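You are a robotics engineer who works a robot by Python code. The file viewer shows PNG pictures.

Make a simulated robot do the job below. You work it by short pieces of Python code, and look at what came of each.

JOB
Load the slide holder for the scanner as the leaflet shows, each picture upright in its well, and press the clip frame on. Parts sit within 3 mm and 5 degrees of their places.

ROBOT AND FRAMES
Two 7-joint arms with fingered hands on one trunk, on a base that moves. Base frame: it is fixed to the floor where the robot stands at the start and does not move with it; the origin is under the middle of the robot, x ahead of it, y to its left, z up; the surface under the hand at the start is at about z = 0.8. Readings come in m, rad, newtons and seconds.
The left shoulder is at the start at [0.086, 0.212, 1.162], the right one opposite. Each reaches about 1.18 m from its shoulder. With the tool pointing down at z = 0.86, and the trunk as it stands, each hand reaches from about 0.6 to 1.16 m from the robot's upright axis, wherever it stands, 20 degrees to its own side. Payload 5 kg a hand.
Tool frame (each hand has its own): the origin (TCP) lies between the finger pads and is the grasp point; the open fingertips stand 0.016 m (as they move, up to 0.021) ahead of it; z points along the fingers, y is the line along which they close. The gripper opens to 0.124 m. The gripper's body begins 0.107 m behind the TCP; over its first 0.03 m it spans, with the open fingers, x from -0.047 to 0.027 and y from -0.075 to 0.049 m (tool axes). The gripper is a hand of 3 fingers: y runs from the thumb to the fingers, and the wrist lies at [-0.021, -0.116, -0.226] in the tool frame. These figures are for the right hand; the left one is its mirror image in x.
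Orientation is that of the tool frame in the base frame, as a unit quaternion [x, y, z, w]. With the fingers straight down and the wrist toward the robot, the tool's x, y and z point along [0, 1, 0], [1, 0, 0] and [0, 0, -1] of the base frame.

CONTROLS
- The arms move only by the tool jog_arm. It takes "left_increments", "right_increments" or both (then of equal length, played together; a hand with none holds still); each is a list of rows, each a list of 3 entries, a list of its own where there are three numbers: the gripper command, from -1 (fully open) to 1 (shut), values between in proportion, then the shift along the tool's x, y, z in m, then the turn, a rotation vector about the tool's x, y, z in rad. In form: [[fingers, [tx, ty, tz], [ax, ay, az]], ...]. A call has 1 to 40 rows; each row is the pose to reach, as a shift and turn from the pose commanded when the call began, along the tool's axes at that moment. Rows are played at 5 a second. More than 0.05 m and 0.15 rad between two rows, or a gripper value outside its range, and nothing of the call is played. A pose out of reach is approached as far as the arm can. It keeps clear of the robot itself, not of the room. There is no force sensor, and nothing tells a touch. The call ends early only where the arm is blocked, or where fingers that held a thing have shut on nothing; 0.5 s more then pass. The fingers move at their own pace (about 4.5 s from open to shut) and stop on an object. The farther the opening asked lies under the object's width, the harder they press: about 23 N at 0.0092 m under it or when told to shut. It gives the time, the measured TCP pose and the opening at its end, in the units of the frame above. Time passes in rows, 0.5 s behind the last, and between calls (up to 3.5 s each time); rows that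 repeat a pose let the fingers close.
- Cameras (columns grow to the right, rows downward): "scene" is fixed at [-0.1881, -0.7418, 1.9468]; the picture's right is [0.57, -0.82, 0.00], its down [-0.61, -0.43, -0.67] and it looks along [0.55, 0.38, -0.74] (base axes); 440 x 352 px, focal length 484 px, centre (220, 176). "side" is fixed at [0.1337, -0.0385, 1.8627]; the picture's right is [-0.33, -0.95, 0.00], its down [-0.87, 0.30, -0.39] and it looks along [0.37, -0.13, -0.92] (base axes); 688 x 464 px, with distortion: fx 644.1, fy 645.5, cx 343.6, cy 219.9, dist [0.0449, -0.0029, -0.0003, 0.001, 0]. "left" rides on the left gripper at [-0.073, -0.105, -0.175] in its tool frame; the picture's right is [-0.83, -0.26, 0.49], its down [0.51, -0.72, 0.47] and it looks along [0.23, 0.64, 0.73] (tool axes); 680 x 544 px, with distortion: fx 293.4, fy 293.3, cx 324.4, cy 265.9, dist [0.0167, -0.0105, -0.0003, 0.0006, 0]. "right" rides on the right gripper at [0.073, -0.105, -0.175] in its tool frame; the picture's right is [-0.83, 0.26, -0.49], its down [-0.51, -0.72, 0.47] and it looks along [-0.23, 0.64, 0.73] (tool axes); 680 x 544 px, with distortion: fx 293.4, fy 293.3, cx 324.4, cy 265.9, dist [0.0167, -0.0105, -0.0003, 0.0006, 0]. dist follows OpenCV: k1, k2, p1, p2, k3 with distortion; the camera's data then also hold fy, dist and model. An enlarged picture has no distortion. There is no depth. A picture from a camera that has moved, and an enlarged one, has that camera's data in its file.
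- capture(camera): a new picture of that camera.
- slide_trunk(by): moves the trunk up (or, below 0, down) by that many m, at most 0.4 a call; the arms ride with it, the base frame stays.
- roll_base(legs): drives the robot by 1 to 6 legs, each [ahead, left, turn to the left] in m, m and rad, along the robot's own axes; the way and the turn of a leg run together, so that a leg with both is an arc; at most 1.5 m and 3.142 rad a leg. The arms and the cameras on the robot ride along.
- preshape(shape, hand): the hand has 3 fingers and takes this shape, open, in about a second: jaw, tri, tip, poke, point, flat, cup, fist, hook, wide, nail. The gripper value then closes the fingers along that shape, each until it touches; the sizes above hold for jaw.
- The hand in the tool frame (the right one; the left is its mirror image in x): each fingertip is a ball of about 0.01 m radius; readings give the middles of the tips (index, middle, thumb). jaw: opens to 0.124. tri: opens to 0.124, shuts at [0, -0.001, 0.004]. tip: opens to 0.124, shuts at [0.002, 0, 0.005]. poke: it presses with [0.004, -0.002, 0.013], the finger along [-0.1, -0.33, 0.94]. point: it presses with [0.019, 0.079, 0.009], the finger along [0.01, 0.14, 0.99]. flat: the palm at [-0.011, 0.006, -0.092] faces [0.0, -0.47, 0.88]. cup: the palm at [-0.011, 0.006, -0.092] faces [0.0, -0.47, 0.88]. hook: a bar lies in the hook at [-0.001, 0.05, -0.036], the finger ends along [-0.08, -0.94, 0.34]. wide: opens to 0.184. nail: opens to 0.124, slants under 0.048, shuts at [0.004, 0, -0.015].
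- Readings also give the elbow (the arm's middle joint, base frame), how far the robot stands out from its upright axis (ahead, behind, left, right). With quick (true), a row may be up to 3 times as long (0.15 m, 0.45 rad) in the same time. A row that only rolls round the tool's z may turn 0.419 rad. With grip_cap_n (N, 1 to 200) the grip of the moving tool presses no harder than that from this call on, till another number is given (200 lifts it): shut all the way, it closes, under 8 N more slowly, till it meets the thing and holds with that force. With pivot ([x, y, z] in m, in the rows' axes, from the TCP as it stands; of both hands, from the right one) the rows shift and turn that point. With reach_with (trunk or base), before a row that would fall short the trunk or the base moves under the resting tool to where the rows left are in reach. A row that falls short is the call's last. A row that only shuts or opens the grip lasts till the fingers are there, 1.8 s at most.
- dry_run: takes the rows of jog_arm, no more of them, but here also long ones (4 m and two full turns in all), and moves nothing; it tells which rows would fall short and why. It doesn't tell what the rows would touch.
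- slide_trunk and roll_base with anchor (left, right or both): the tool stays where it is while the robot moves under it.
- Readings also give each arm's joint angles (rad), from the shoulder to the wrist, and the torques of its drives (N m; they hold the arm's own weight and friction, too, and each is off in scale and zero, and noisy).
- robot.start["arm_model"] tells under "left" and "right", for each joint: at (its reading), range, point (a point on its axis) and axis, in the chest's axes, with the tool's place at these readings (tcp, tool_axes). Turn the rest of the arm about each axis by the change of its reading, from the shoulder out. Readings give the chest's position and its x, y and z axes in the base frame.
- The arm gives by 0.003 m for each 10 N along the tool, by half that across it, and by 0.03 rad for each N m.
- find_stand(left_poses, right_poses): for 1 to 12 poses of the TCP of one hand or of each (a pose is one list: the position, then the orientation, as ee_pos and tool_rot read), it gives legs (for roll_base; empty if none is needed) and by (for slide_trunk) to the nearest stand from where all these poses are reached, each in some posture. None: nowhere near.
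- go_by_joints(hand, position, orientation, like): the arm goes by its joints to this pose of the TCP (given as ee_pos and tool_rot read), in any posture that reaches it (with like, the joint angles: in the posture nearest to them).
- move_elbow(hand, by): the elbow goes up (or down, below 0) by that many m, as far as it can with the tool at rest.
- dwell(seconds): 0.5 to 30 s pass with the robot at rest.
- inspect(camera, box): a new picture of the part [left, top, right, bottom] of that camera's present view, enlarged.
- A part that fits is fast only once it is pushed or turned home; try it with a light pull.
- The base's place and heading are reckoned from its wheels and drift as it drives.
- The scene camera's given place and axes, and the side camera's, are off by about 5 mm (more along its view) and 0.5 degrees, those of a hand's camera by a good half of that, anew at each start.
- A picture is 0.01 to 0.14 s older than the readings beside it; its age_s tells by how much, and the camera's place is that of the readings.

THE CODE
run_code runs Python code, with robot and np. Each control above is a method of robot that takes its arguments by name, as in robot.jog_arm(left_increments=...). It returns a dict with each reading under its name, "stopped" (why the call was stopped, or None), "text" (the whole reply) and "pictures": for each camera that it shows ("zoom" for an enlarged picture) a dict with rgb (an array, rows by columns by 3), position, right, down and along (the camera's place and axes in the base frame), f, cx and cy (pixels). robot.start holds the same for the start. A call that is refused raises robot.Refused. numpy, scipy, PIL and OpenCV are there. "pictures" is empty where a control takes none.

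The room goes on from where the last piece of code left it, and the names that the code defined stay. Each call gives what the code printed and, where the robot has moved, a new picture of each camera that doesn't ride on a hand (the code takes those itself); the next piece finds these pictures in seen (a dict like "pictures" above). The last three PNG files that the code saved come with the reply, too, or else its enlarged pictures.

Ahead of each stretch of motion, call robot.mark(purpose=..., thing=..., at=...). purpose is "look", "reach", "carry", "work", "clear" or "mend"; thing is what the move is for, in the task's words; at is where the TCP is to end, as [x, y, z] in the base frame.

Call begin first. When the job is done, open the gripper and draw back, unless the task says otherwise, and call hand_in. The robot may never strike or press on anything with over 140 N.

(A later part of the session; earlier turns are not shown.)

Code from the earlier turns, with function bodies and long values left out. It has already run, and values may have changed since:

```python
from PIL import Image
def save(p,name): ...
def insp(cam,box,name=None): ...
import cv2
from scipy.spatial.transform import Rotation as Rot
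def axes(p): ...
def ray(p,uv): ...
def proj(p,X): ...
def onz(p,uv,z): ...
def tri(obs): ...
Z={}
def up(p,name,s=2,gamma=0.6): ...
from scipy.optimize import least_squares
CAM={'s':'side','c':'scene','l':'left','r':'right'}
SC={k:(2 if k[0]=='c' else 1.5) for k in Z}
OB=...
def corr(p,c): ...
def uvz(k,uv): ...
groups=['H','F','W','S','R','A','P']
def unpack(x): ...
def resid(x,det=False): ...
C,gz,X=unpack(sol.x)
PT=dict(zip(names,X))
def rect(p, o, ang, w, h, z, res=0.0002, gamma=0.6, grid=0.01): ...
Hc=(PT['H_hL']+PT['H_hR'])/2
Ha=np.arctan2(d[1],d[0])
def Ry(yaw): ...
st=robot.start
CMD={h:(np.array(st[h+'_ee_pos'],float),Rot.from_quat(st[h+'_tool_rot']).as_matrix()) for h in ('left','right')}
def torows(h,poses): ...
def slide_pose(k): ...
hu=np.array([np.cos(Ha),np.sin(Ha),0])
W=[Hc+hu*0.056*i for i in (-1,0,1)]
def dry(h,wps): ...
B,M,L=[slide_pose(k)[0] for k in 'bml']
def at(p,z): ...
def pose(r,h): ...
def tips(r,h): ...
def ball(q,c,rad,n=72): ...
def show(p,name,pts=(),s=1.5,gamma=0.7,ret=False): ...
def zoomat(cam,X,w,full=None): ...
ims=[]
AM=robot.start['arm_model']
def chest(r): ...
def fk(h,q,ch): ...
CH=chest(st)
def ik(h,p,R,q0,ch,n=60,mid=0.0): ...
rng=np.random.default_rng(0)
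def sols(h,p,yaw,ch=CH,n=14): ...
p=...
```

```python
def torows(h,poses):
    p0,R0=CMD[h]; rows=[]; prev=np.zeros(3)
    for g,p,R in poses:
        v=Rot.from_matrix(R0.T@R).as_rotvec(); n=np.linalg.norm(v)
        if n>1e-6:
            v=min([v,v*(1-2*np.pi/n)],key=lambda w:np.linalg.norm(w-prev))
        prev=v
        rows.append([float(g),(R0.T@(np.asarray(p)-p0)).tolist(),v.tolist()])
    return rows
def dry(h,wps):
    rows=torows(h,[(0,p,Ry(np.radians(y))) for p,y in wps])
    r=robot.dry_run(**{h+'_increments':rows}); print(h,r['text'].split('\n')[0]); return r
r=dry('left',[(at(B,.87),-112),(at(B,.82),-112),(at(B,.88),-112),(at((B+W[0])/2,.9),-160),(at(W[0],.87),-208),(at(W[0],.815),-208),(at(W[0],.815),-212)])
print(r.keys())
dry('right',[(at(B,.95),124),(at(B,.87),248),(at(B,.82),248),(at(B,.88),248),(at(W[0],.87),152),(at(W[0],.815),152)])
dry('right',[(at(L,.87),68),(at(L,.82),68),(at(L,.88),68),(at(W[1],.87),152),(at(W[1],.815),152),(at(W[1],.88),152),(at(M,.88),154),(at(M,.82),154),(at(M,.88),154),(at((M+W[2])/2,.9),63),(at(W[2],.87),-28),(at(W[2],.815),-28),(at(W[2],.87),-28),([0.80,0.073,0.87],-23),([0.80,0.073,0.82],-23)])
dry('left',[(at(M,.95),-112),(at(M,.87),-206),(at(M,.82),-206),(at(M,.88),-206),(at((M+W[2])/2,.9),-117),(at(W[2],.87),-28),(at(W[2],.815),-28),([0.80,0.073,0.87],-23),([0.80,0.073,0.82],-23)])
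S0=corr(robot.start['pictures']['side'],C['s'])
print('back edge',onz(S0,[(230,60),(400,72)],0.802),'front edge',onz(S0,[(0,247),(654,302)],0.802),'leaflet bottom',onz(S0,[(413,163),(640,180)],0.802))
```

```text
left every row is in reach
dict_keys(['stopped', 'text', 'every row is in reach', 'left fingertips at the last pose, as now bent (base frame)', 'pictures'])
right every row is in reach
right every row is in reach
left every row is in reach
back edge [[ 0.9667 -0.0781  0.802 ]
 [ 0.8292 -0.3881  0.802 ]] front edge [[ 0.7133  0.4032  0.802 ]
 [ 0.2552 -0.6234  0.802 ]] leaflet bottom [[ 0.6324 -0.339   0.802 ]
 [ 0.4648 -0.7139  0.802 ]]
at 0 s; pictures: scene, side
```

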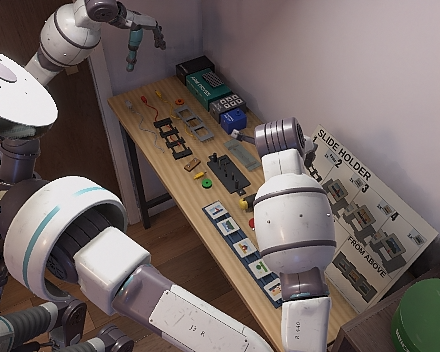

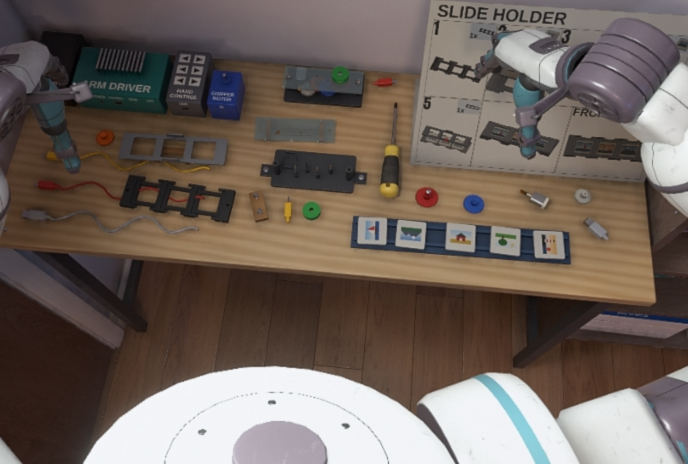

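```python
robot.mark(purpose='reach',thing='boat slide',at=[float(B[0]),float(B[1]),0.82])
r=robot.preshape(shape='tip',hand='left'); print(r['text'])
LAST=r
T=tips(r,'left')
p=robot.capture(camera='left')['pictures']['left']; q=corr(p,C['l'])
show(p,'a.png',[ball(q,T[0],.0088),ball(q,T[1],.009),ball(q,T[2],.011)])
p=insp('scene',[110,5,190,69]); q=corr(p,C['c'])
show(p,'b.png',[ball(q,T[0],.0088),ball(q,T[1],.009),ball(q,T[2],.011)],s=2)
```

```text
time_s: 0.9
left_ee_pos: [0.717, 0.1744, 1.0913]
left_tool_rot: [0.708, 0.707, 0.0, 0.0]
left_width: 0.1191
left_shape: tip
left_fingertips: [[-0.0008, 0.0669, 0.004], [0.0128, -0.0043, -0.0502], [0.0001, -0.0718, 0.0024]]
left_joint angles: [1.648, 0.609, -0.55, 2.054, 0.822, -2.011, 0.794]
left_joint torques: [33.87, 4.49, 11.51, 3.85, -0.65, 1.26, 0.0]
left_elbow: [0.4568, 0.4715, 0.9989]
right_ee_pos: [0.547, -0.4231, 1.067]
right_tool_rot: [0.707, 0.707, 0.001, 0.0]
right_width: 0.1235
right_shape: jaw
right_fingertips: [[0.0084, 0.0713, 0.0036], [-0.0163, 0.0725, 0.0049], [-0.0004, -0.0719, 0.0023]]
right_joint angles: [0.445, 1.428, 0.553, 2.313, 1.347, -1.482, 0.663]
right_joint torques: [12.95, 32.75, 14.84, -0.83, -0.61, 1.22, 0.3]
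right_elbow: [0.1103, -0.6874, 1.1097]
trunk travel left (down, up): [-0.355, 0.208]
robot x, y, heading: [-0.0005, -0.002, -0.005]
stands out: [0.797, 0.283, 0.562, 0.775]
chest position: [0.0684, 0.0003, 1.1741]
chest axes: [[0.8453, 0.0, -0.5343], [0.0, 1.0, 0.0], [0.5343, 0.0, 0.8453]]
at 1 s; pictures: scene, side, a.png, b.png
```

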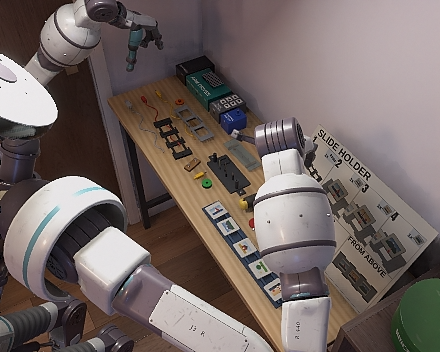

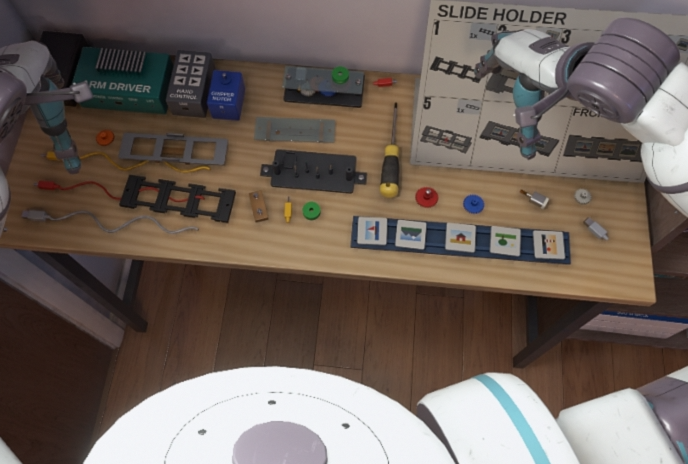

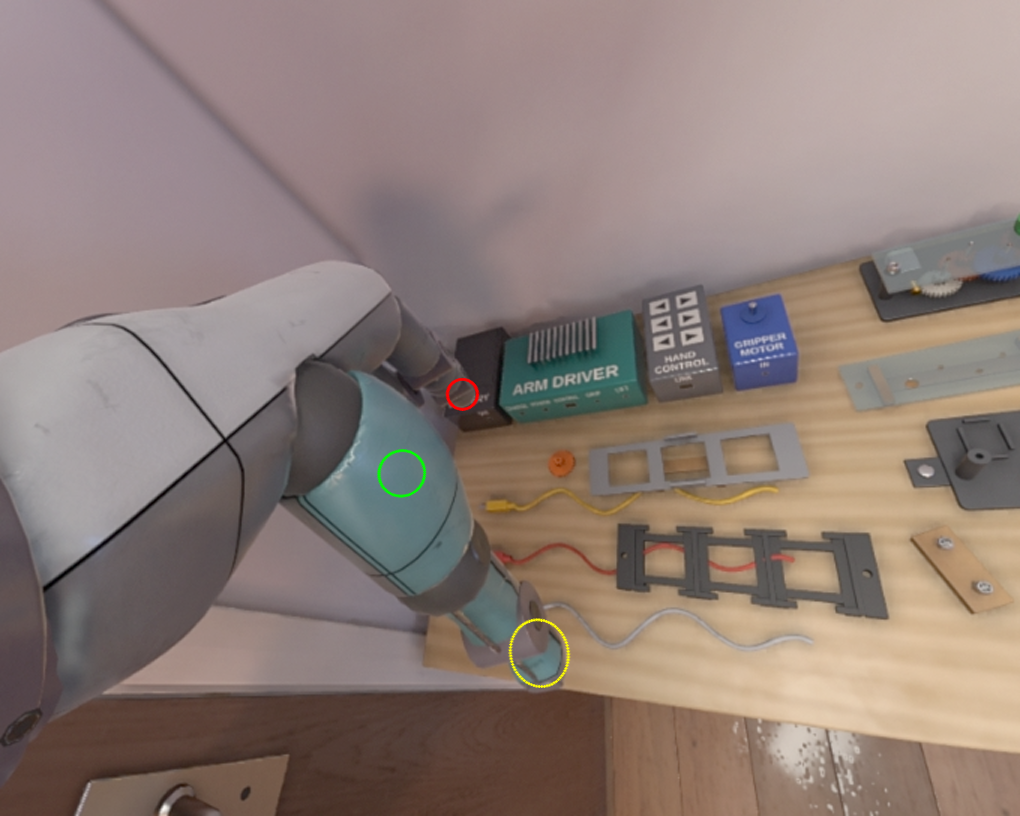

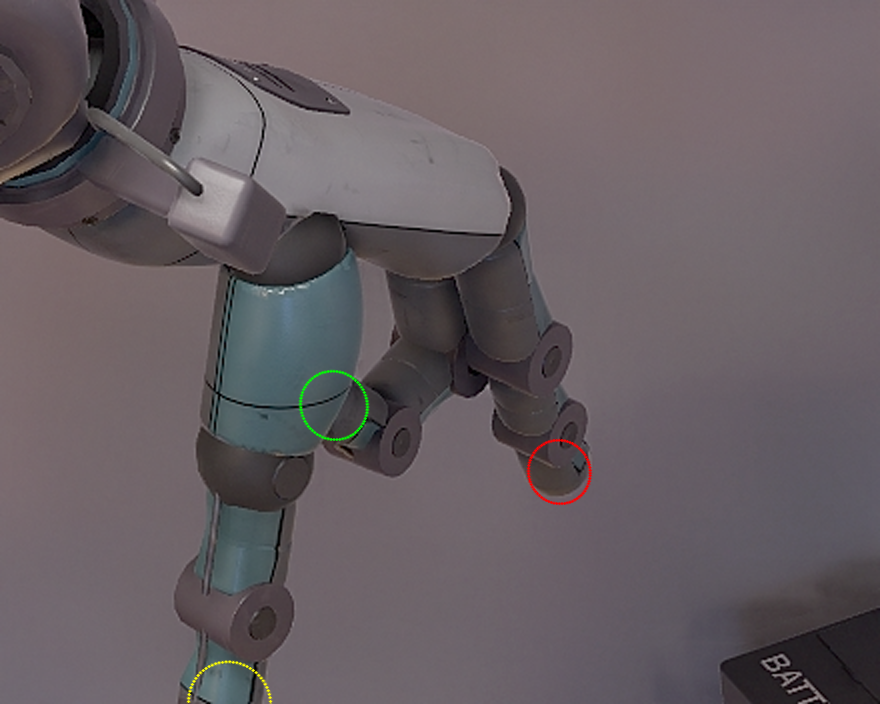

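```python
from scipy.special import comb
def gw(w): return float(np.clip(1-2*w/0.124,-1,1))
def bez(ctrl,s):
    ctrl=np.array(ctrl,float); n=len(ctrl)-1
    return sum(comb(n,i)*s**i*(1-s)**(n-i)*ctrl[i] for i in range(n+1))
def ease(t,a=0.3):
    # trapezoid-like speed with cosine ramps
    ts=np.linspace(0,1,401); v=np.where(ts<a,0.5-0.5*np.cos(np.pi*ts/a),np.where(ts>1-a,0.5-0.5*np.cos(np.pi*(1-ts)/a),1))
    c=np.cumsum(v); c=(c-c[0])/(c[-1]-c[0]); return float(np.interp(t,ts,c))
G={'left':-1.0,'right':-1.0}
def plan(h,p1,R1=None,via=(),g=None,n=None,turn=None,rs=(0,1),vmax=0.04,wmax=0.135,gat=0.0,nmin=3):
    p0,R0=CMD[h]; R1=R0 if R1 is None else R1; g=G[h] if g is None else g
    v=Rot.from_matrix(R1@R0.T).as_rotvec()
    if turn is not None and v[2]*turn<0: v=v*(1-2*np.pi/np.linalg.norm(v))
    ctrl=[p0]+list(via)+[p1]
    for m in ([n] if n else range(nmin,41)):
        out=[]
        for i in range(1,m+1):
            s=ease(i/m); sr=np.clip((s-rs[0])/(rs[1]-rs[0]),0,1)
            out.append((g if i/m>gat else G[h],bez(ctrl,s),Rot.from_rotvec(v*sr).as_matrix()@R0))
        P=np.array([p0]+[o[1] for o in out]); Rs=[R0]+[o[2] for o in out]
        dp=np.linalg.norm(np.diff(P,axis=0),axis=1).max(); dr=max(Rot.from_matrix(a.T@b).magnitude() for a,b in zip(Rs,Rs[1:]))
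        if dp<=vmax and dr<=wmax: break
    assert dp<0.05 and dr<0.15,(dp,dr)
    return out
def brief(r,h):
    print(h,'t',r['time_s'],'stopped',r['stopped'],'pos',r[h+'_ee_pos'],'cmd',CMD[h][0],'w',r[h+'_width'],'tips',r[h+'_fingertips'])
    print('   rot err',Rot.from_matrix(pose(r,h)[1]@CMD[h][1].T).as_rotvec(),'q',r[h+'_joint angles'],'tau',r[h+'_joint torques'],'elbow',r[h+'_elbow'],'chest',r['chest position'])
def play(cap=None,check=True,**P):
    global LAST
    kw={h+'_increments':torows(h,ps) for h,ps in P.items()}
    if check:
        d=robot.dry_run(**kw)
        if 'fall short' in d['text']: print(d['text']); raise Exception('short')
    if cap: kw['grip_cap_n']=cap
    r=robot.jog_arm(**kw); LAST=r
    for h,ps in P.items():
        CMD[h]=(np.array(ps[-1][1]),ps[-1][2]); G[h]=ps[-1][0]; brief(r,h)
    if r['stopped']: print(r['text'])
    return r
CMD['left']=(np.array([0.717,0.1744,1.0913]),Ry(0)); CMD['right']=(np.array([0.547,-0.4231,1.067]),Ry(0))
yb=np.radians(68.24-180)
ps=plan('left',at(B,0.845),Ry(yb),via=[at(B,0.97)],g=gw(0.057),rs=(0,0.9)); print(len(ps))
r=play(left=ps)
T=tips(r,'left')
def balls(q,T): return [ball(q,T[0],.0088),ball(q,T[2],.0108)]
for cam,nm,w in [('left','a.png',190),('side','b.png',115),('scene','c.png',60)]:
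    k={v:k for k,v in CAM.items()}[cam]
    p=zoomat(cam,at(B,0.83),w); Z[k+'_b1']=p; q=corr(p,C[k])
    show(p,nm,balls(q,T)+[proj(q,[PT[n] for n in PT])],s=2 if k=='c' else 1.5)
RD={'b1':r}
```

```text
27
left t 6.5 stopped None pos [0.5251, -0.2175, 0.8443] cmd [ 0.5252 -0.2192  0.845 ] w 0.0579 tips [[-0.0002, 0.0381, 0.0055], [0.0138, -0.0039, -0.0559], [-0.0004, -0.0397, 0.004]]
   rot err [ 0.      0.     -0.0025] q [1.59, 0.234, -1.173, 1.859, 1.415, -1.365, -0.499] tau [33.5, -4.32, 14.52, 8.15, 0.8, 1.29, 0.01] elbow [0.4993, 0.2912, 0.9322] chest [0.0684, 0.0003, 1.1739]
at 6 s; pictures: scene, side, a.png, b.png, c.png
```

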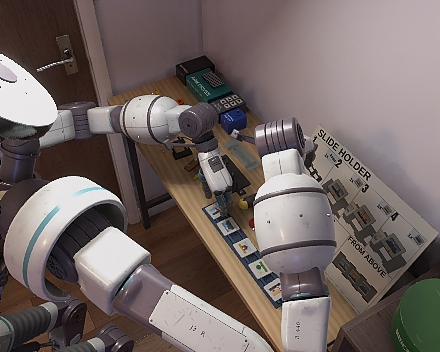

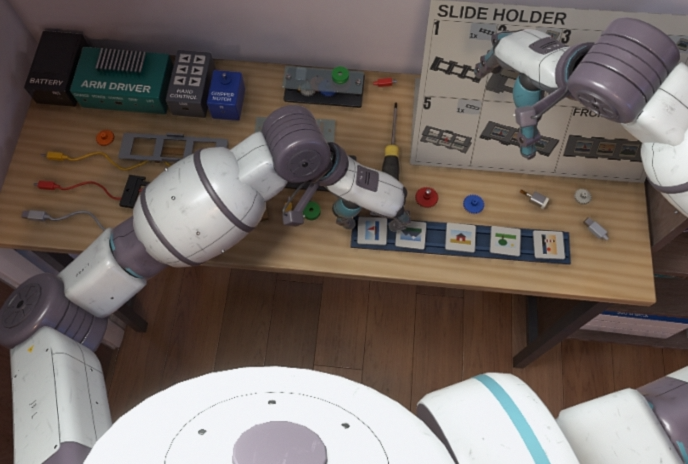

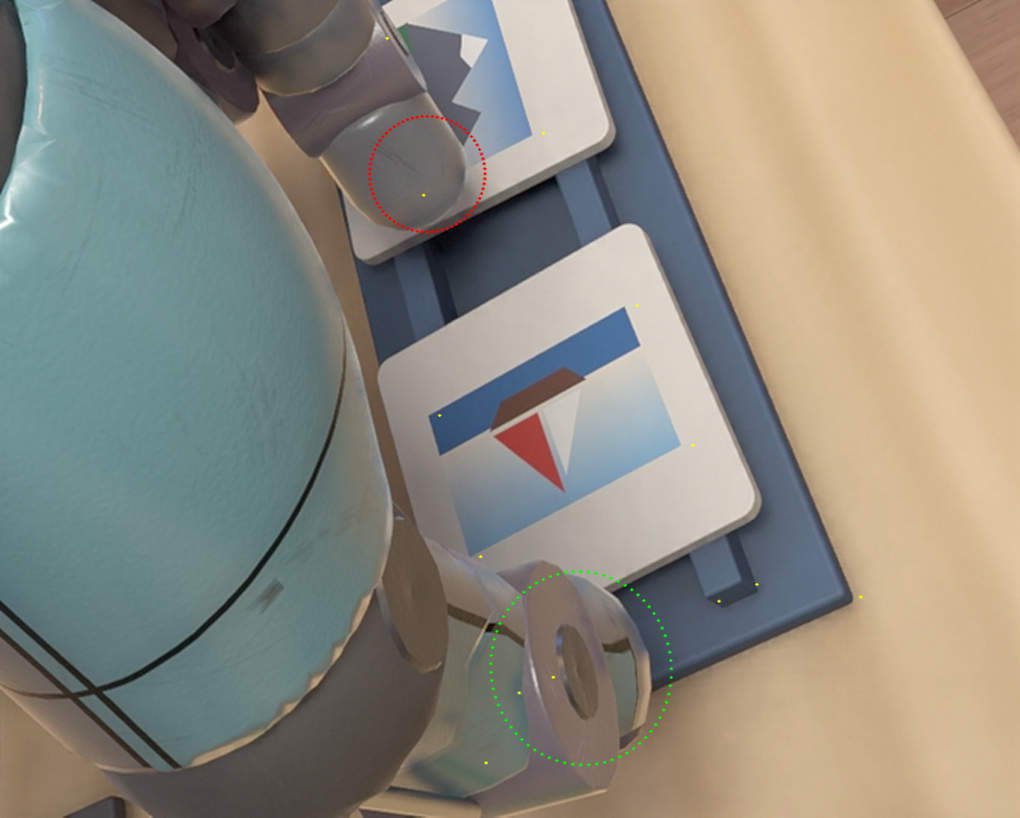

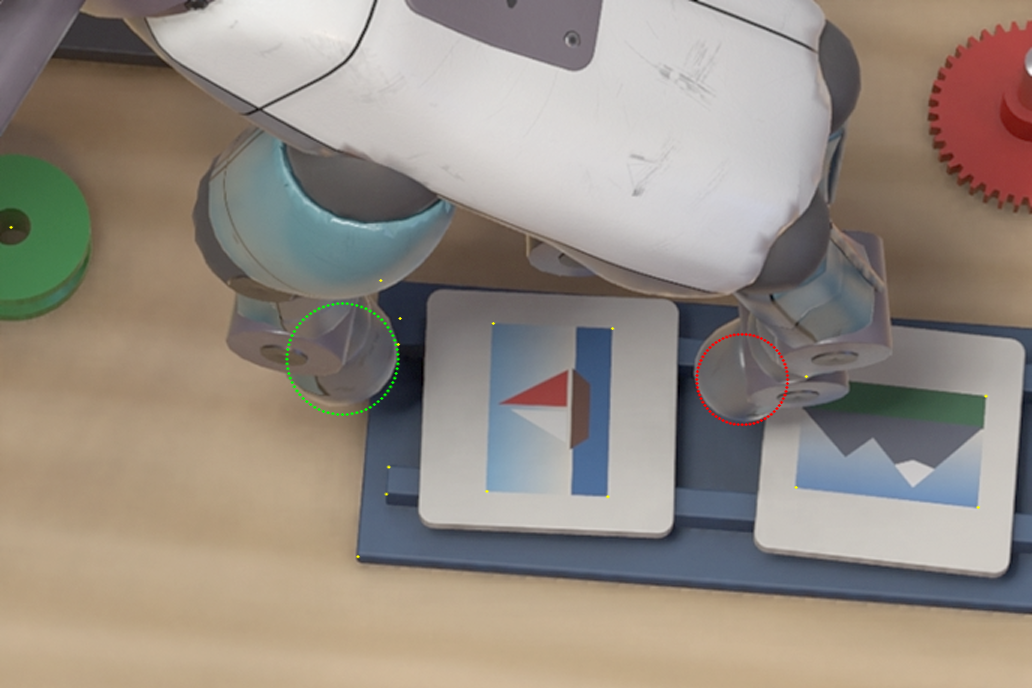

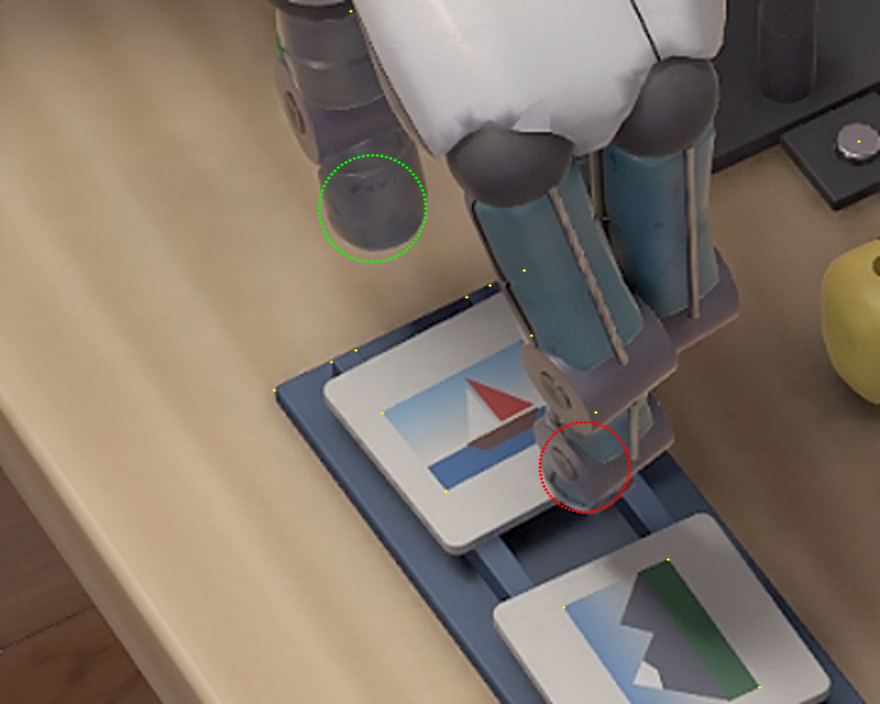

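```python
KC={v:k for k,v in CAM.items()}
def crop(p,X,half,out=500):
    # sub-picture round point X (half size in m), as a camera of its own
    u=proj(p,X)[0]; d=(X-p['position'])@p['along']; hp=half*p['f']/d; s=out/(2*hp)
    Mx=np.array([[s,0,out/2-s*u[0]],[0,s,out/2-s*u[1]]])
    q=dict(p); q['rgb']=cv2.warpAffine(np.asarray(p['rgb']).astype(np.uint8),Mx,(out,out),flags=cv2.INTER_CUBIC)
    q['f']=p['f']*s; q['cx']=s*p['cx']+Mx[0,2]; q['cy']=s*p['cy']+Mx[1,2]
    return q
def closeup(cam,X,half=0.022,out=500):
    full=robot.capture(camera=cam)['pictures'][cam]; k=KC[cam]; fq=corr(full,C[k])
    d=(X-fq['position'])@fq['along']; Hh,Ww=full['rgb'].shape[:2]
    w=max(Ww/6,2*half*full['f']/d*Ww/Hh*1.05)
    p=zoomat(cam,X,w,fq); q=crop(corr(p,C[k]),X,half,out)
    for key in ('position','right','down','along'): q[key]=p[key]
    return q
def sheet(keys,name,fn=None,cols=2,gamma=0.7):
    ims=[show(Z[k],None,fn(corr(Z[k],C[k[0]]),k) if fn else (),s=1,gamma=gamma,ret=True) for k in keys]
    while len(ims)%cols: ims.append(ims[0]*0)
    Image.fromarray(np.vstack([np.hstack(ims[i:i+cols]) for i in range(0,len(ims),cols)])).save(name)
for cam in ('side','scene','left'):
    for i in (0,2):
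        k=KC[cam]+'_b1_%d'%i; Z[k]=closeup(cam,T[i]); SC[k]=1
sheet(['s_b1_0','s_b1_2','c_b1_0','c_b1_2'],'a.png'); sheet(['l_b1_0','l_b1_2'],'b.png')
p=robot.capture(camera='left')['pictures']['left']; q=corr(p,C['l']); show(p,'c.png',[proj(q,[PT[n] for n in PT])])
```

```text
at 6 s; pictures: a.png, b.png, c.png
```

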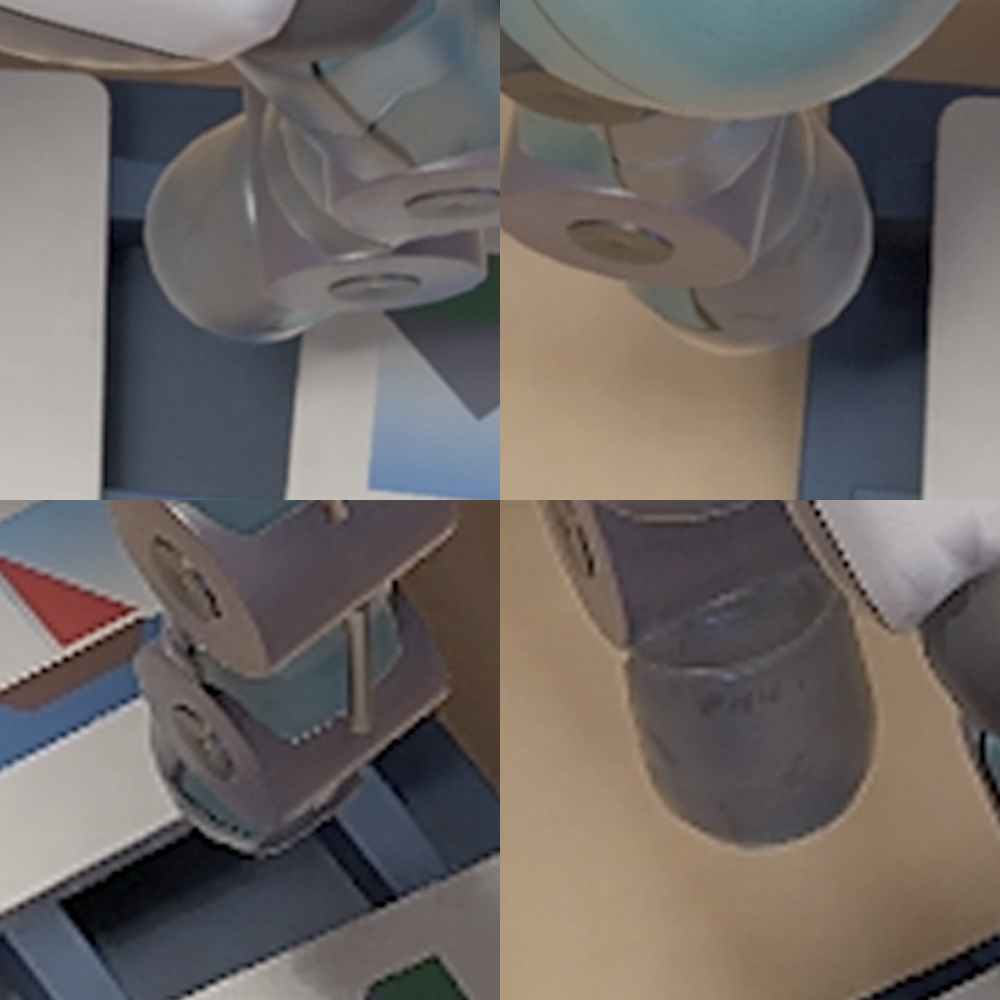

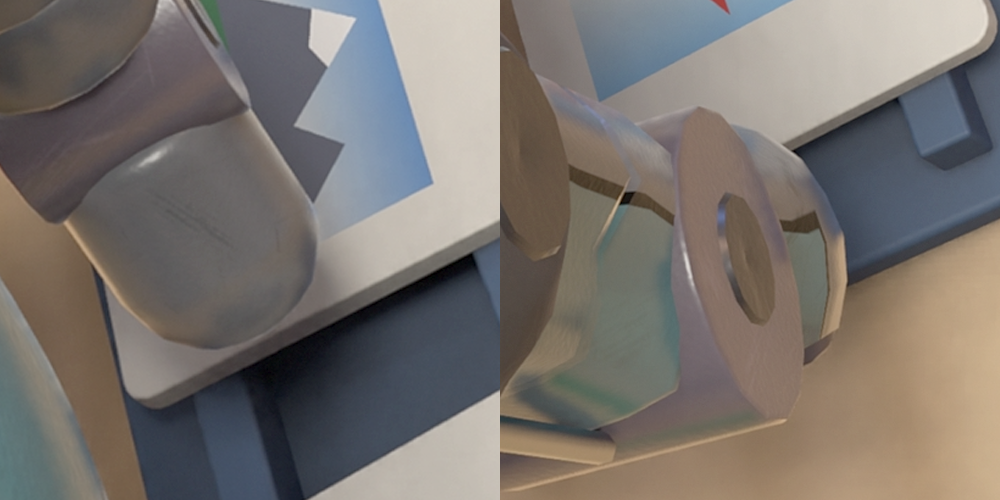

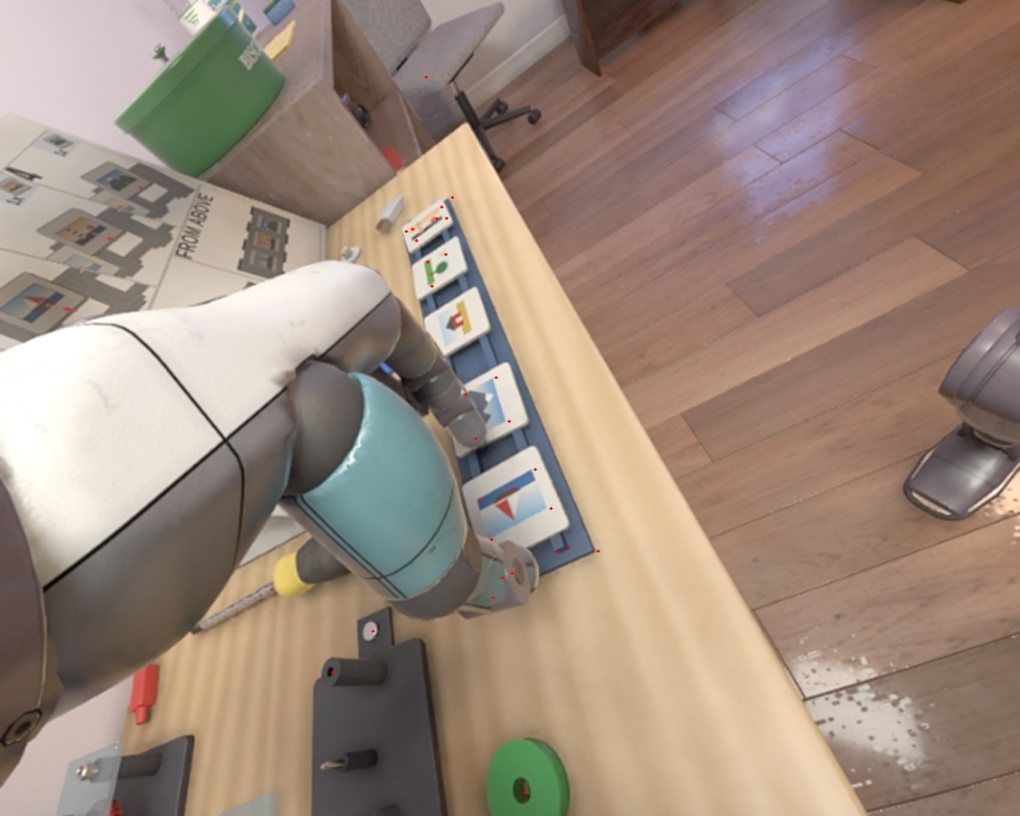

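```python
Z['l_b1_far']=insp('left',[235,115,350,207]); SC['l_b1_far']=1.5; SC['l_b1']=1.5
show(Z['l_b1_far'],'a.png')
Z['l_b1_nr']=insp('left',[200,395,386,544]); SC['l_b1_nr']=1.5
show(Z['l_b1_nr'],'b.png')
T0={h:tips(st,h) for h in ('left','right')}
for k,src,X in [('c_st_l0','cTl0',T0['left'][0]),('c_st_l2','cTl2',T0['left'][2]),('s_st_r0','sTr0',(T0['right'][0]+T0['right'][1])/2),('r_st_r0','rTr0',(T0['right'][0]+T0['right'][1])/2)]:
    p=Z[src]; q=crop(corr(p,C[k[0]]),X,0.026)
    for key in ('position','right','down','along'): q[key]=p[key]
    Z[k]=q; SC[k]=1
sheet(['c_st_l0','c_st_l2','s_st_r0','r_st_r0'],'c.png')
```

```text
at 6 s; pictures: a.png, b.png, c.png
```

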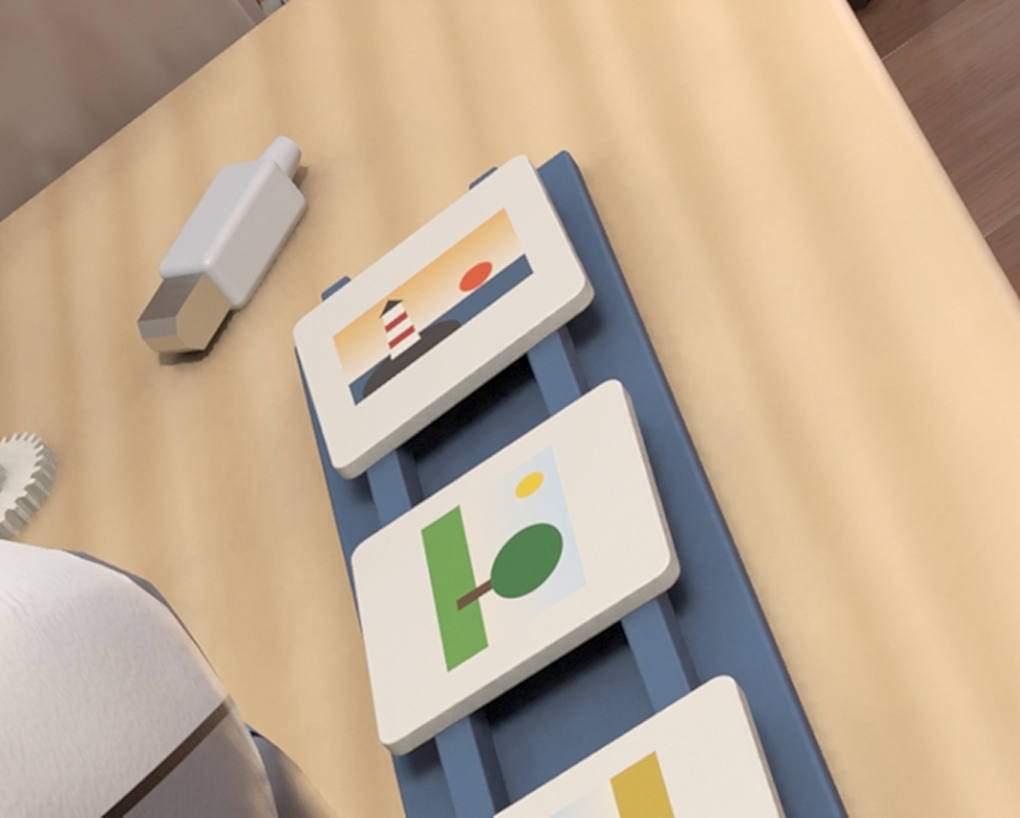

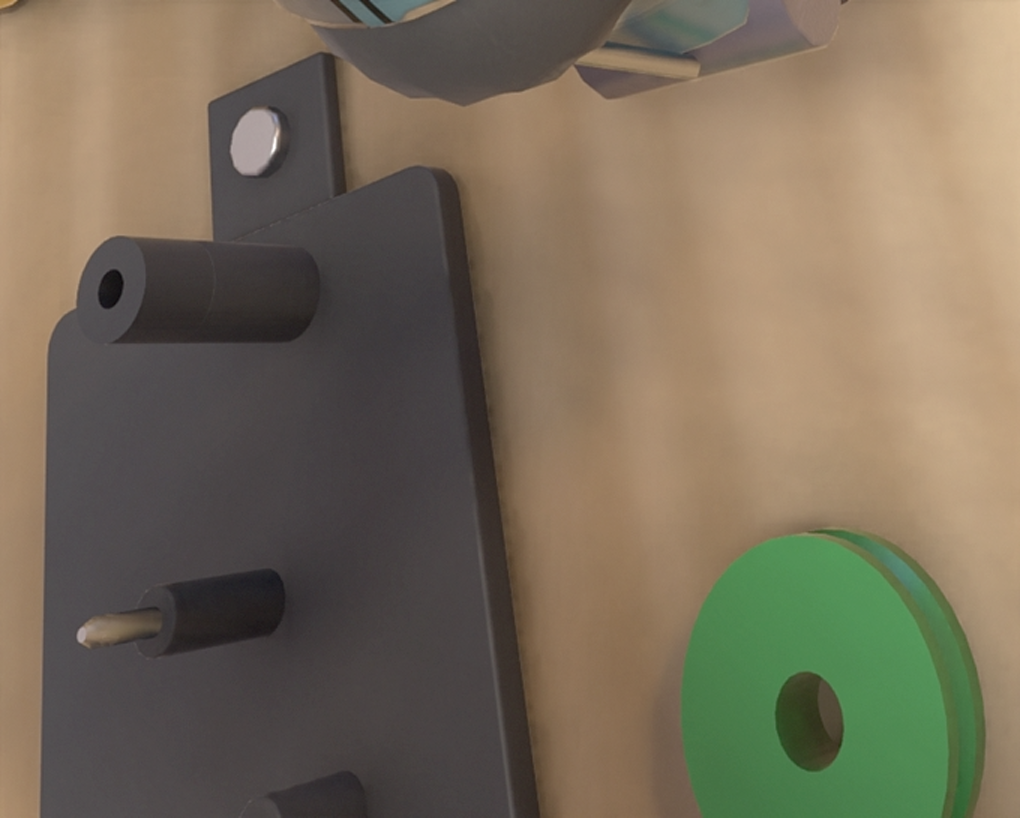

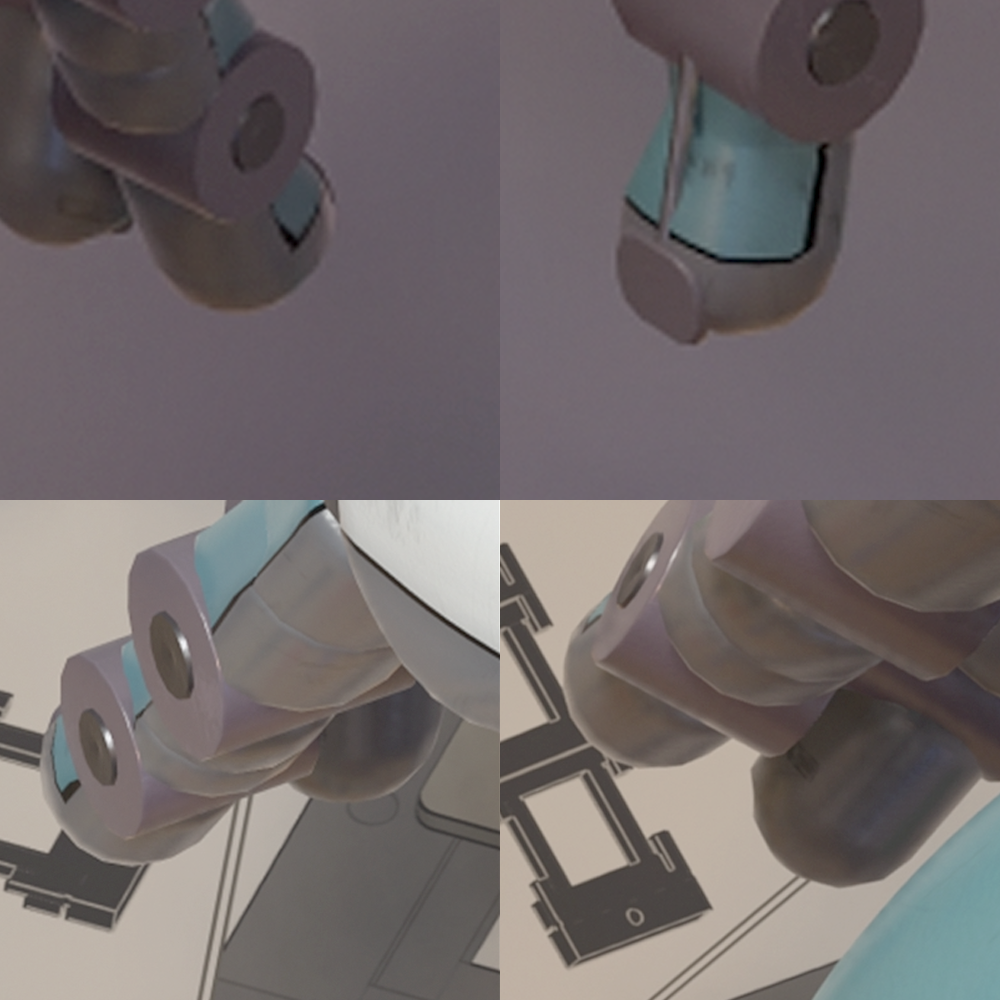

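```python
def addob(k,d):
    for n,uv in d.items(): OB.setdefault(n,{})[k]=uv
addob('l_b1',dict(S_b_bl=(625,307),S_b_br=(428,416),S_b_tl=(680,445),S_b_tr=(470,556),S_m_tr=(532,135),R_NL=(853,598)))
addob('l_b1_far',dict(S_l_tr=(506,208),S_l_br=(533,273),S_l_tl=(333,338),S_l_bl=(356,405),S_l_sun=(476,276),S_t_sun=(529,484.5),S_t_bl=(421,530),S_t_br=(448,671)))
addob('l_b1_nr',dict(P_R=(111,289),G_=(810,721)))
addob('l_b1_0',dict(S_m_tr=(433,183))); addob('l_b1_2',dict(S_b_tr=(99,97)))
SIL=[ # picture, stop, hand, finger, outline points
('s_b1_0','b1','left',0,[(145,230),(152,190),(175,153),(152,272),(180,312),(220,335),(265,342)]),
('s_b1_2','b1','left',2,[(873,240),(866,195),(845,148),(862,285),(835,322),(795,345),(750,354),(700,347)]),
('c_b1_2','b1','left',2,[(878,725),(868,775),(840,816),(800,841),(755,850),(710,842),(675,820),(650,785)]),
('l_b1_0','b1','left',0,[(318,240),(310,287),(280,323),(245,344),(210,349),(170,338),(135,315)]),
('l_b1_2','b1','left',2,[(846,270),(838,222),(805,165),(770,138)]),
('c_st_l0','st','left',0,[(165,272),(195,300),(240,311),(285,298),(318,265)]),
('c_st_l2','st','left',2,[(838,265),(825,295),(800,317),(770,329),(735,334)]),
('s_st_r0','st','right',0,[(45,800),(70,838),(105,860),(145,864),(185,850)]),
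('s_st_r0','st','right',1,[(436,740),(415,778),(385,796),(350,802),(310,797)]),
('r_st_r0','st','right',0,[(565,675),(575,715),(605,750),(645,766),(680,766)]),
('r_st_r0','st','right',1,[(753,795),(762,835),(795,870),(838,886),(885,877)]),
]
RD['st']=st
def stopof(k): return k.split('_')[1] if '_' in k else 'st'
HN={'l':'left','r':'right'}
def moved(q,piv,e):
    q=dict(q); R=Rot.from_rotvec(e[3:]).as_matrix()
    q['position']=piv+R@(q['position']-piv)+e[:3]
    for a in ('right','down','along'): q[a]=R@q[a]
    return q
E={}; RAD=np.array([.0088,.009,.0108])
def bundle():
    global C,PT,E,RAD,GZ,TD
    names=[n for n in OB if len(OB[n])>1]
    keys=sorted({k for n in names for k in OB[n]}|{s[0] for s in SIL})
    stops=sorted({(stopof(k),HN[k[0]]) for k in keys if k[0] in 'lr'}|{(s[1],s[2]) for s in SIL})
    fing=sorted({s[1:4] for s in SIL})
    def un(x):
        C={k:x[6*i:6*i+6] for i,k in enumerate('sclr')}; o=24
        gz=x[o:o+len(groups)]; o+=len(groups); rad=x[o:o+3]; o+=3
        E={s:x[o+6*i:o+6*i+6] for i,s in enumerate(stops)}; o+=6*len(stops)
        F={s:x[o+3*i:o+3*i+3] for i,s in enumerate(fing)}; o+=3*len(fing)
        return C,gz,rad,E,F,x[o:].reshape(-1,3)
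    idx={k:[i for i,n in enumerate(names) if k in OB[n]] for k in keys}
    uvs={k:np.array([uvz(k,OB[names[i]][k]) for i in idx[k]]) for k in keys}
    piv={s:pose(RD[s[0]],s[1])[0] for s in stops}; TP={s:tips(RD[s[0]],s[1]) for s in stops}
    def res(x,det=False):
        C,gz,rad,E,F,X=un(x); r=[]; D={}; Q={}
        for k in keys:
            q=corr(Z[k],C[k[0]])
            if k[0] in 'lr': s=(stopof(k),HN[k[0]]); q=moved(q,piv[s],E[s])
            Q[k]=q
            if idx[k]:
                e=proj(q,X[idx[k]])-uvs[k]; sg=0.7*max(1,q['f']/{'s':3900,'c':2950,'l':1760,'r':1760}[k[0]]); r+=list(e.ravel()/sg)
                if det:
                    for i,ee in zip(idx[k],e): D[names[i],k]=ee/sg
        for n,P in zip(names,X):
            if n[0] in groups: r.append((P[2]-gz[groups.index(n[0])])/0.0001)
        for k,s,h,f,pts in SIL:
            e=E[s,h]; c=piv[s,h]+Rot.from_rotvec(e[3:]).apply(TP[s,h][f]-piv[s,h])+e[:3]+F[s,h,f]
            d=ray(Q[k],np.array(pts)%500); ee=(np.linalg.norm(np.cross(d,c-Q[k]['position']),axis=1)-rad[f])/0.0002; r+=list(ee); D[k,f]=ee
        for k in 'sc': r+=list(C[k][:3]/[0.004,0.004,0.007])+list(C[k][3:]/0.006)
        for k in 'lr': r+=list(C[k][:3]/[0.0022,0.0022,0.004])+list(C[k][3:]/0.004)
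        for s in stops: r+=list(E[s][:3]/0.0005)+list(E[s][3:]/0.0015)
        for s in fing: r+=list(F[s]/0.0003)
        return D if det else np.array(r)
    X0=[PT[n] if n in PT else tri([(corr(Z[k],C[k[0]]),uvz(k,uv)) for k,uv in OB[n].items()])[0] for n in names]
    x0=np.r_[np.concatenate([C[k] for k in 'sclr']),[np.mean([PT[n][2] for n in PT if n[0]==g]) for g in groups],RAD,np.concatenate([E.get(s,np.zeros(6)) for s in stops]),np.zeros(3*len(fing)),np.ravel(X0)]
    sol=least_squares(res,x0,x_scale=0.001,max_nfev=6)
    sol=least_squares(res,sol.x,x_scale=0.001,loss='soft_l1',f_scale=2,max_nfev=8)
    C,gz,RAD,E,TD,X=un(sol.x); PT=dict(zip(names,X)); GZ=dict(zip(groups,gz))
    D=res(sol.x,True)
    print('C',C,'\nE',E,'\nF',TD,'\nrad',RAD,'\n',{k:round(float(v),4) for k,v in GZ.items()},'\nout',[(k,e) for k,e in D.items() if np.abs(e).max()>2.5])
import time; t=time.time(); bundle(); print(time.time()-t)
for k in 'bml': print(k,slide_pose(k))
```

```text
C {'s': array([-0.0019, -0.005 ,  0.0046,  0.0012, -0.0033,  0.0005]), 'c': array([ 0.0004,  0.0013,  0.0019, -0.0001, -0.0061,  0.0046]), 'l': array([0.0022, 0.0022, 0.0008, 0.0003, 0.0007, 0.0013]), 'r': array([ 0.0004,  0.0019,  0.0017, -0.0007,  0.0005,  0.0017])} 
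E {('b1', 'left'): array([ 0.    , -0.0009,  0.0006,  0.0001,  0.0011, -0.0024]), ('st', 'left'): array([ 0.0001,  0.0005, -0.0001,  0.0012, -0.0009,  0.0018]), ('st', 'right'): array([-0.0002,  0.0003, -0.0004,  0.0002,  0.0001, -0.    ])} 
F {('b1', 'left', 0): array([-0.0001, -0.0002,  0.0003]), ('b1', 'left', 2): array([ 0.0003, -0.0001, -0.0001]), ('st', 'left', 0): array([0.0001, 0.    , 0.0002]), ('st', 'left', 2): array([-0.0001, -0.0001, -0.0002]), ('st', 'right', 0): array([ 0.0001, -0.    , -0.0001]), ('st', 'right', 1): array([-0.0001,  0.0001, -0.    ])} 
rad [0.0094 0.0097 0.011 ] 
 {'H': 0.809, 'F': 0.811, 'W': 0.8086, 'S': 0.8144, 'R': 0.8026, 'A': 0.81, 'P': 0.8399} 
out [(('H_FR', 'sH'), array([-2.6258,  0.117 ]))]
4.580371141433716
b (array([ 0.5247, -0.2204,  0.8144]), np.float64(68.15451600927818), np.float64(0.03585859180161543), np.float64(0.02362873705154045))
m (array([ 0.4963, -0.2817,  0.8144]), np.float64(154.30012519005533), np.float64(0.03581822560587115), np.float64(0.023726530086890314))
l (array([ 0.4011, -0.4993,  0.8144]), np.float64(-111.74587154418931), np.float64(0.03586795002358212), np.float64(0.02371153931076915))
at 6 s; pictures: none, as the robot has not moved
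```

```python
def cam(k):
    q=corr(Z[k],C[k[0]])
    if k[0] in 'lr':
        s=(stopof(k),HN[k[0]])
        if s in E: q=moved(q,pose(RD[s[0]],s[1])[0],E[s])
    return q
def truepose(s,h):
    p,R=pose(RD[s],h); e=E[s,h]; return p+e[:3],Rot.from_rotvec(e[3:]).as_matrix()@R
def truetips(s,h):
    p,R=truepose(s,h); T=p+np.array(RD[s][h+'_fingertips'])@R.T
    for f in range(3): T[f]+=TD.get((s,h,f),0)
    return T
B,M,L=[slide_pose(k)[0] for k in 'bml']; yb=np.radians(slide_pose('b')[1]-180); Rb=Ry(yb)
tob=lambda X:(np.asarray(X)-B)@Rb*1000
T=truetips('b1','left'); print('tips in boat frame (z down)',tob(T),'tcp',tob(truepose('b1','left')[0]))
j,e=tri([(cam('s_b1_0'),(375,287)),(cam('c_b1_0'),(203,240))]); print('DIP',tob(j),e, tob(j)-tob(T[0]))
j,e=tri([(cam('s_b1_0'),(462,203)),(cam('c_b1_0'),(186,77))]); print('PIP',tob(j),e, tob(j)-tob(T[0]))
j,e=tri([(cam('s_b1_2'),(120,241)),(cam('l_b1_2'),(250,258))]); print('IP',tob(j),e, tob(j)-tob(T[2]))
ims=[rect(cam(k),B+Rb[:,1]*0.025,yb,0.14,0.07,GZ['S'],res=0.000125,gamma=0.8,grid=0.005) for k in ('sR1','l_b1')]
Image.fromarray(np.vstack(ims)).save('a.png'); print('mountain',tob(M))
print('rails',tob([PT[k] for k in ('A_fl','A_fl2','A_nl','A_nl2','R_FL','R_NL')]))
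```

```text
tips in boat frame (z down) [[ -0.6675  36.3718 -25.2855]
 [ 13.5203  -5.8061 -86.3403]
 [ -0.2725 -41.6161 -26.346 ]] tcp [ -0.3519  -1.936  -30.4561]
DIP [-12.0536  46.0323 -42.0273] [np.float64(5.265090203262022e-06), np.float64(5.265090203184781e-06)] [-11.3861   9.6606 -16.7418]
PIP [-16.8711  50.9498 -73.2944] [np.float64(6.942565645746692e-05), np.float64(6.94256564576666e-05)] [-16.2036  14.5781 -48.0089]
IP [-12.1424 -52.0387 -50.3929] [np.float64(0.00027772067121235037), np.float64(0.0002777206712124181)] [-11.87   -10.4227 -24.047 ]
mountain [-3.5274 67.5013  0.031 ]
rails [[ 19.9155 -30.6091   4.4056]
 [ 14.2977 -30.7294   4.429 ]
 [-12.1006 -31.4678   4.3888]
 [-17.8542 -31.6713   4.4225]
 [ 31.1054 -34.9691  11.7823]
 [-28.7464 -36.9897  11.8617]]
at 6 s; pictures: a.png
```

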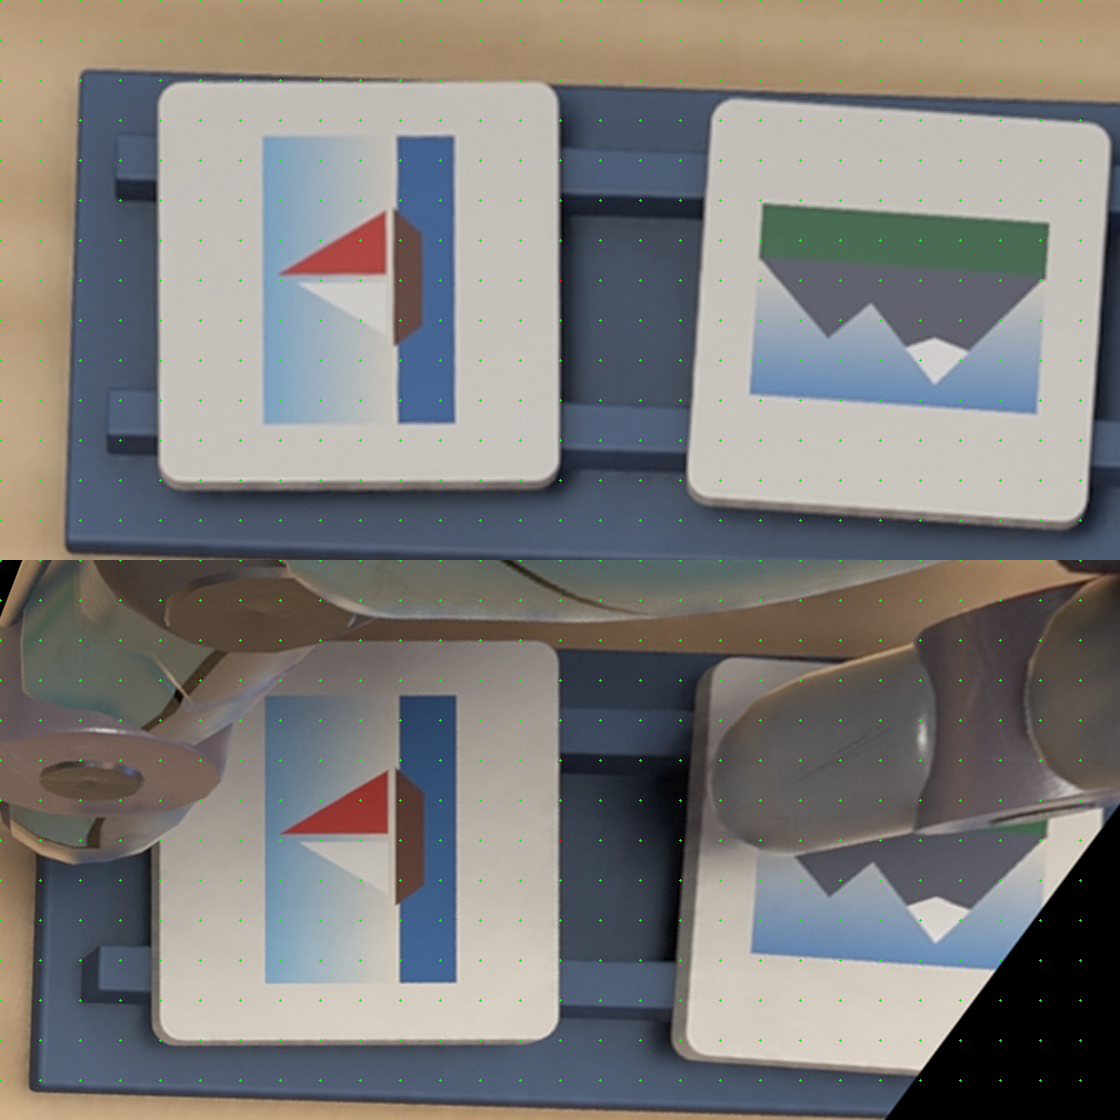

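```python
for i in (0,2):
    k='r_st_b1%d'%i; Z[k]=closeup('right',T[i]); SC[k]=1
print(Z['r_st_b10']['position'],Z['rR1']['position'])
sheet(['r_st_b10','r_st_b12','c_b1_0','l_b1_2'],'a.png',lambda q,k:[ball(cam(k),T[0],RAD[0],36),ball(cam(k),T[2],RAD[2],36)])
Ts=truetips('st','left')
for k,src in [('s_st_l2','sTl2'),('l_st_l2','lTl2')]:
    p=Z[src]; q=crop(corr(p,C[k[0]]),Ts[2],0.026)
    for key in ('position','right','down','along'): q[key]=p[key]
    Z[k]=q; SC[k]=1
sheet(['c_st_l2','s_st_l2','l_st_l2'],'b.png',lambda q,k:[ball(cam(k),Ts[2],RAD[2],36)])
```

```text
[ 0.4428 -0.3503  1.2433] [ 0.4428 -0.3503  1.2433]
at 6 s; pictures: a.png, b.png
```

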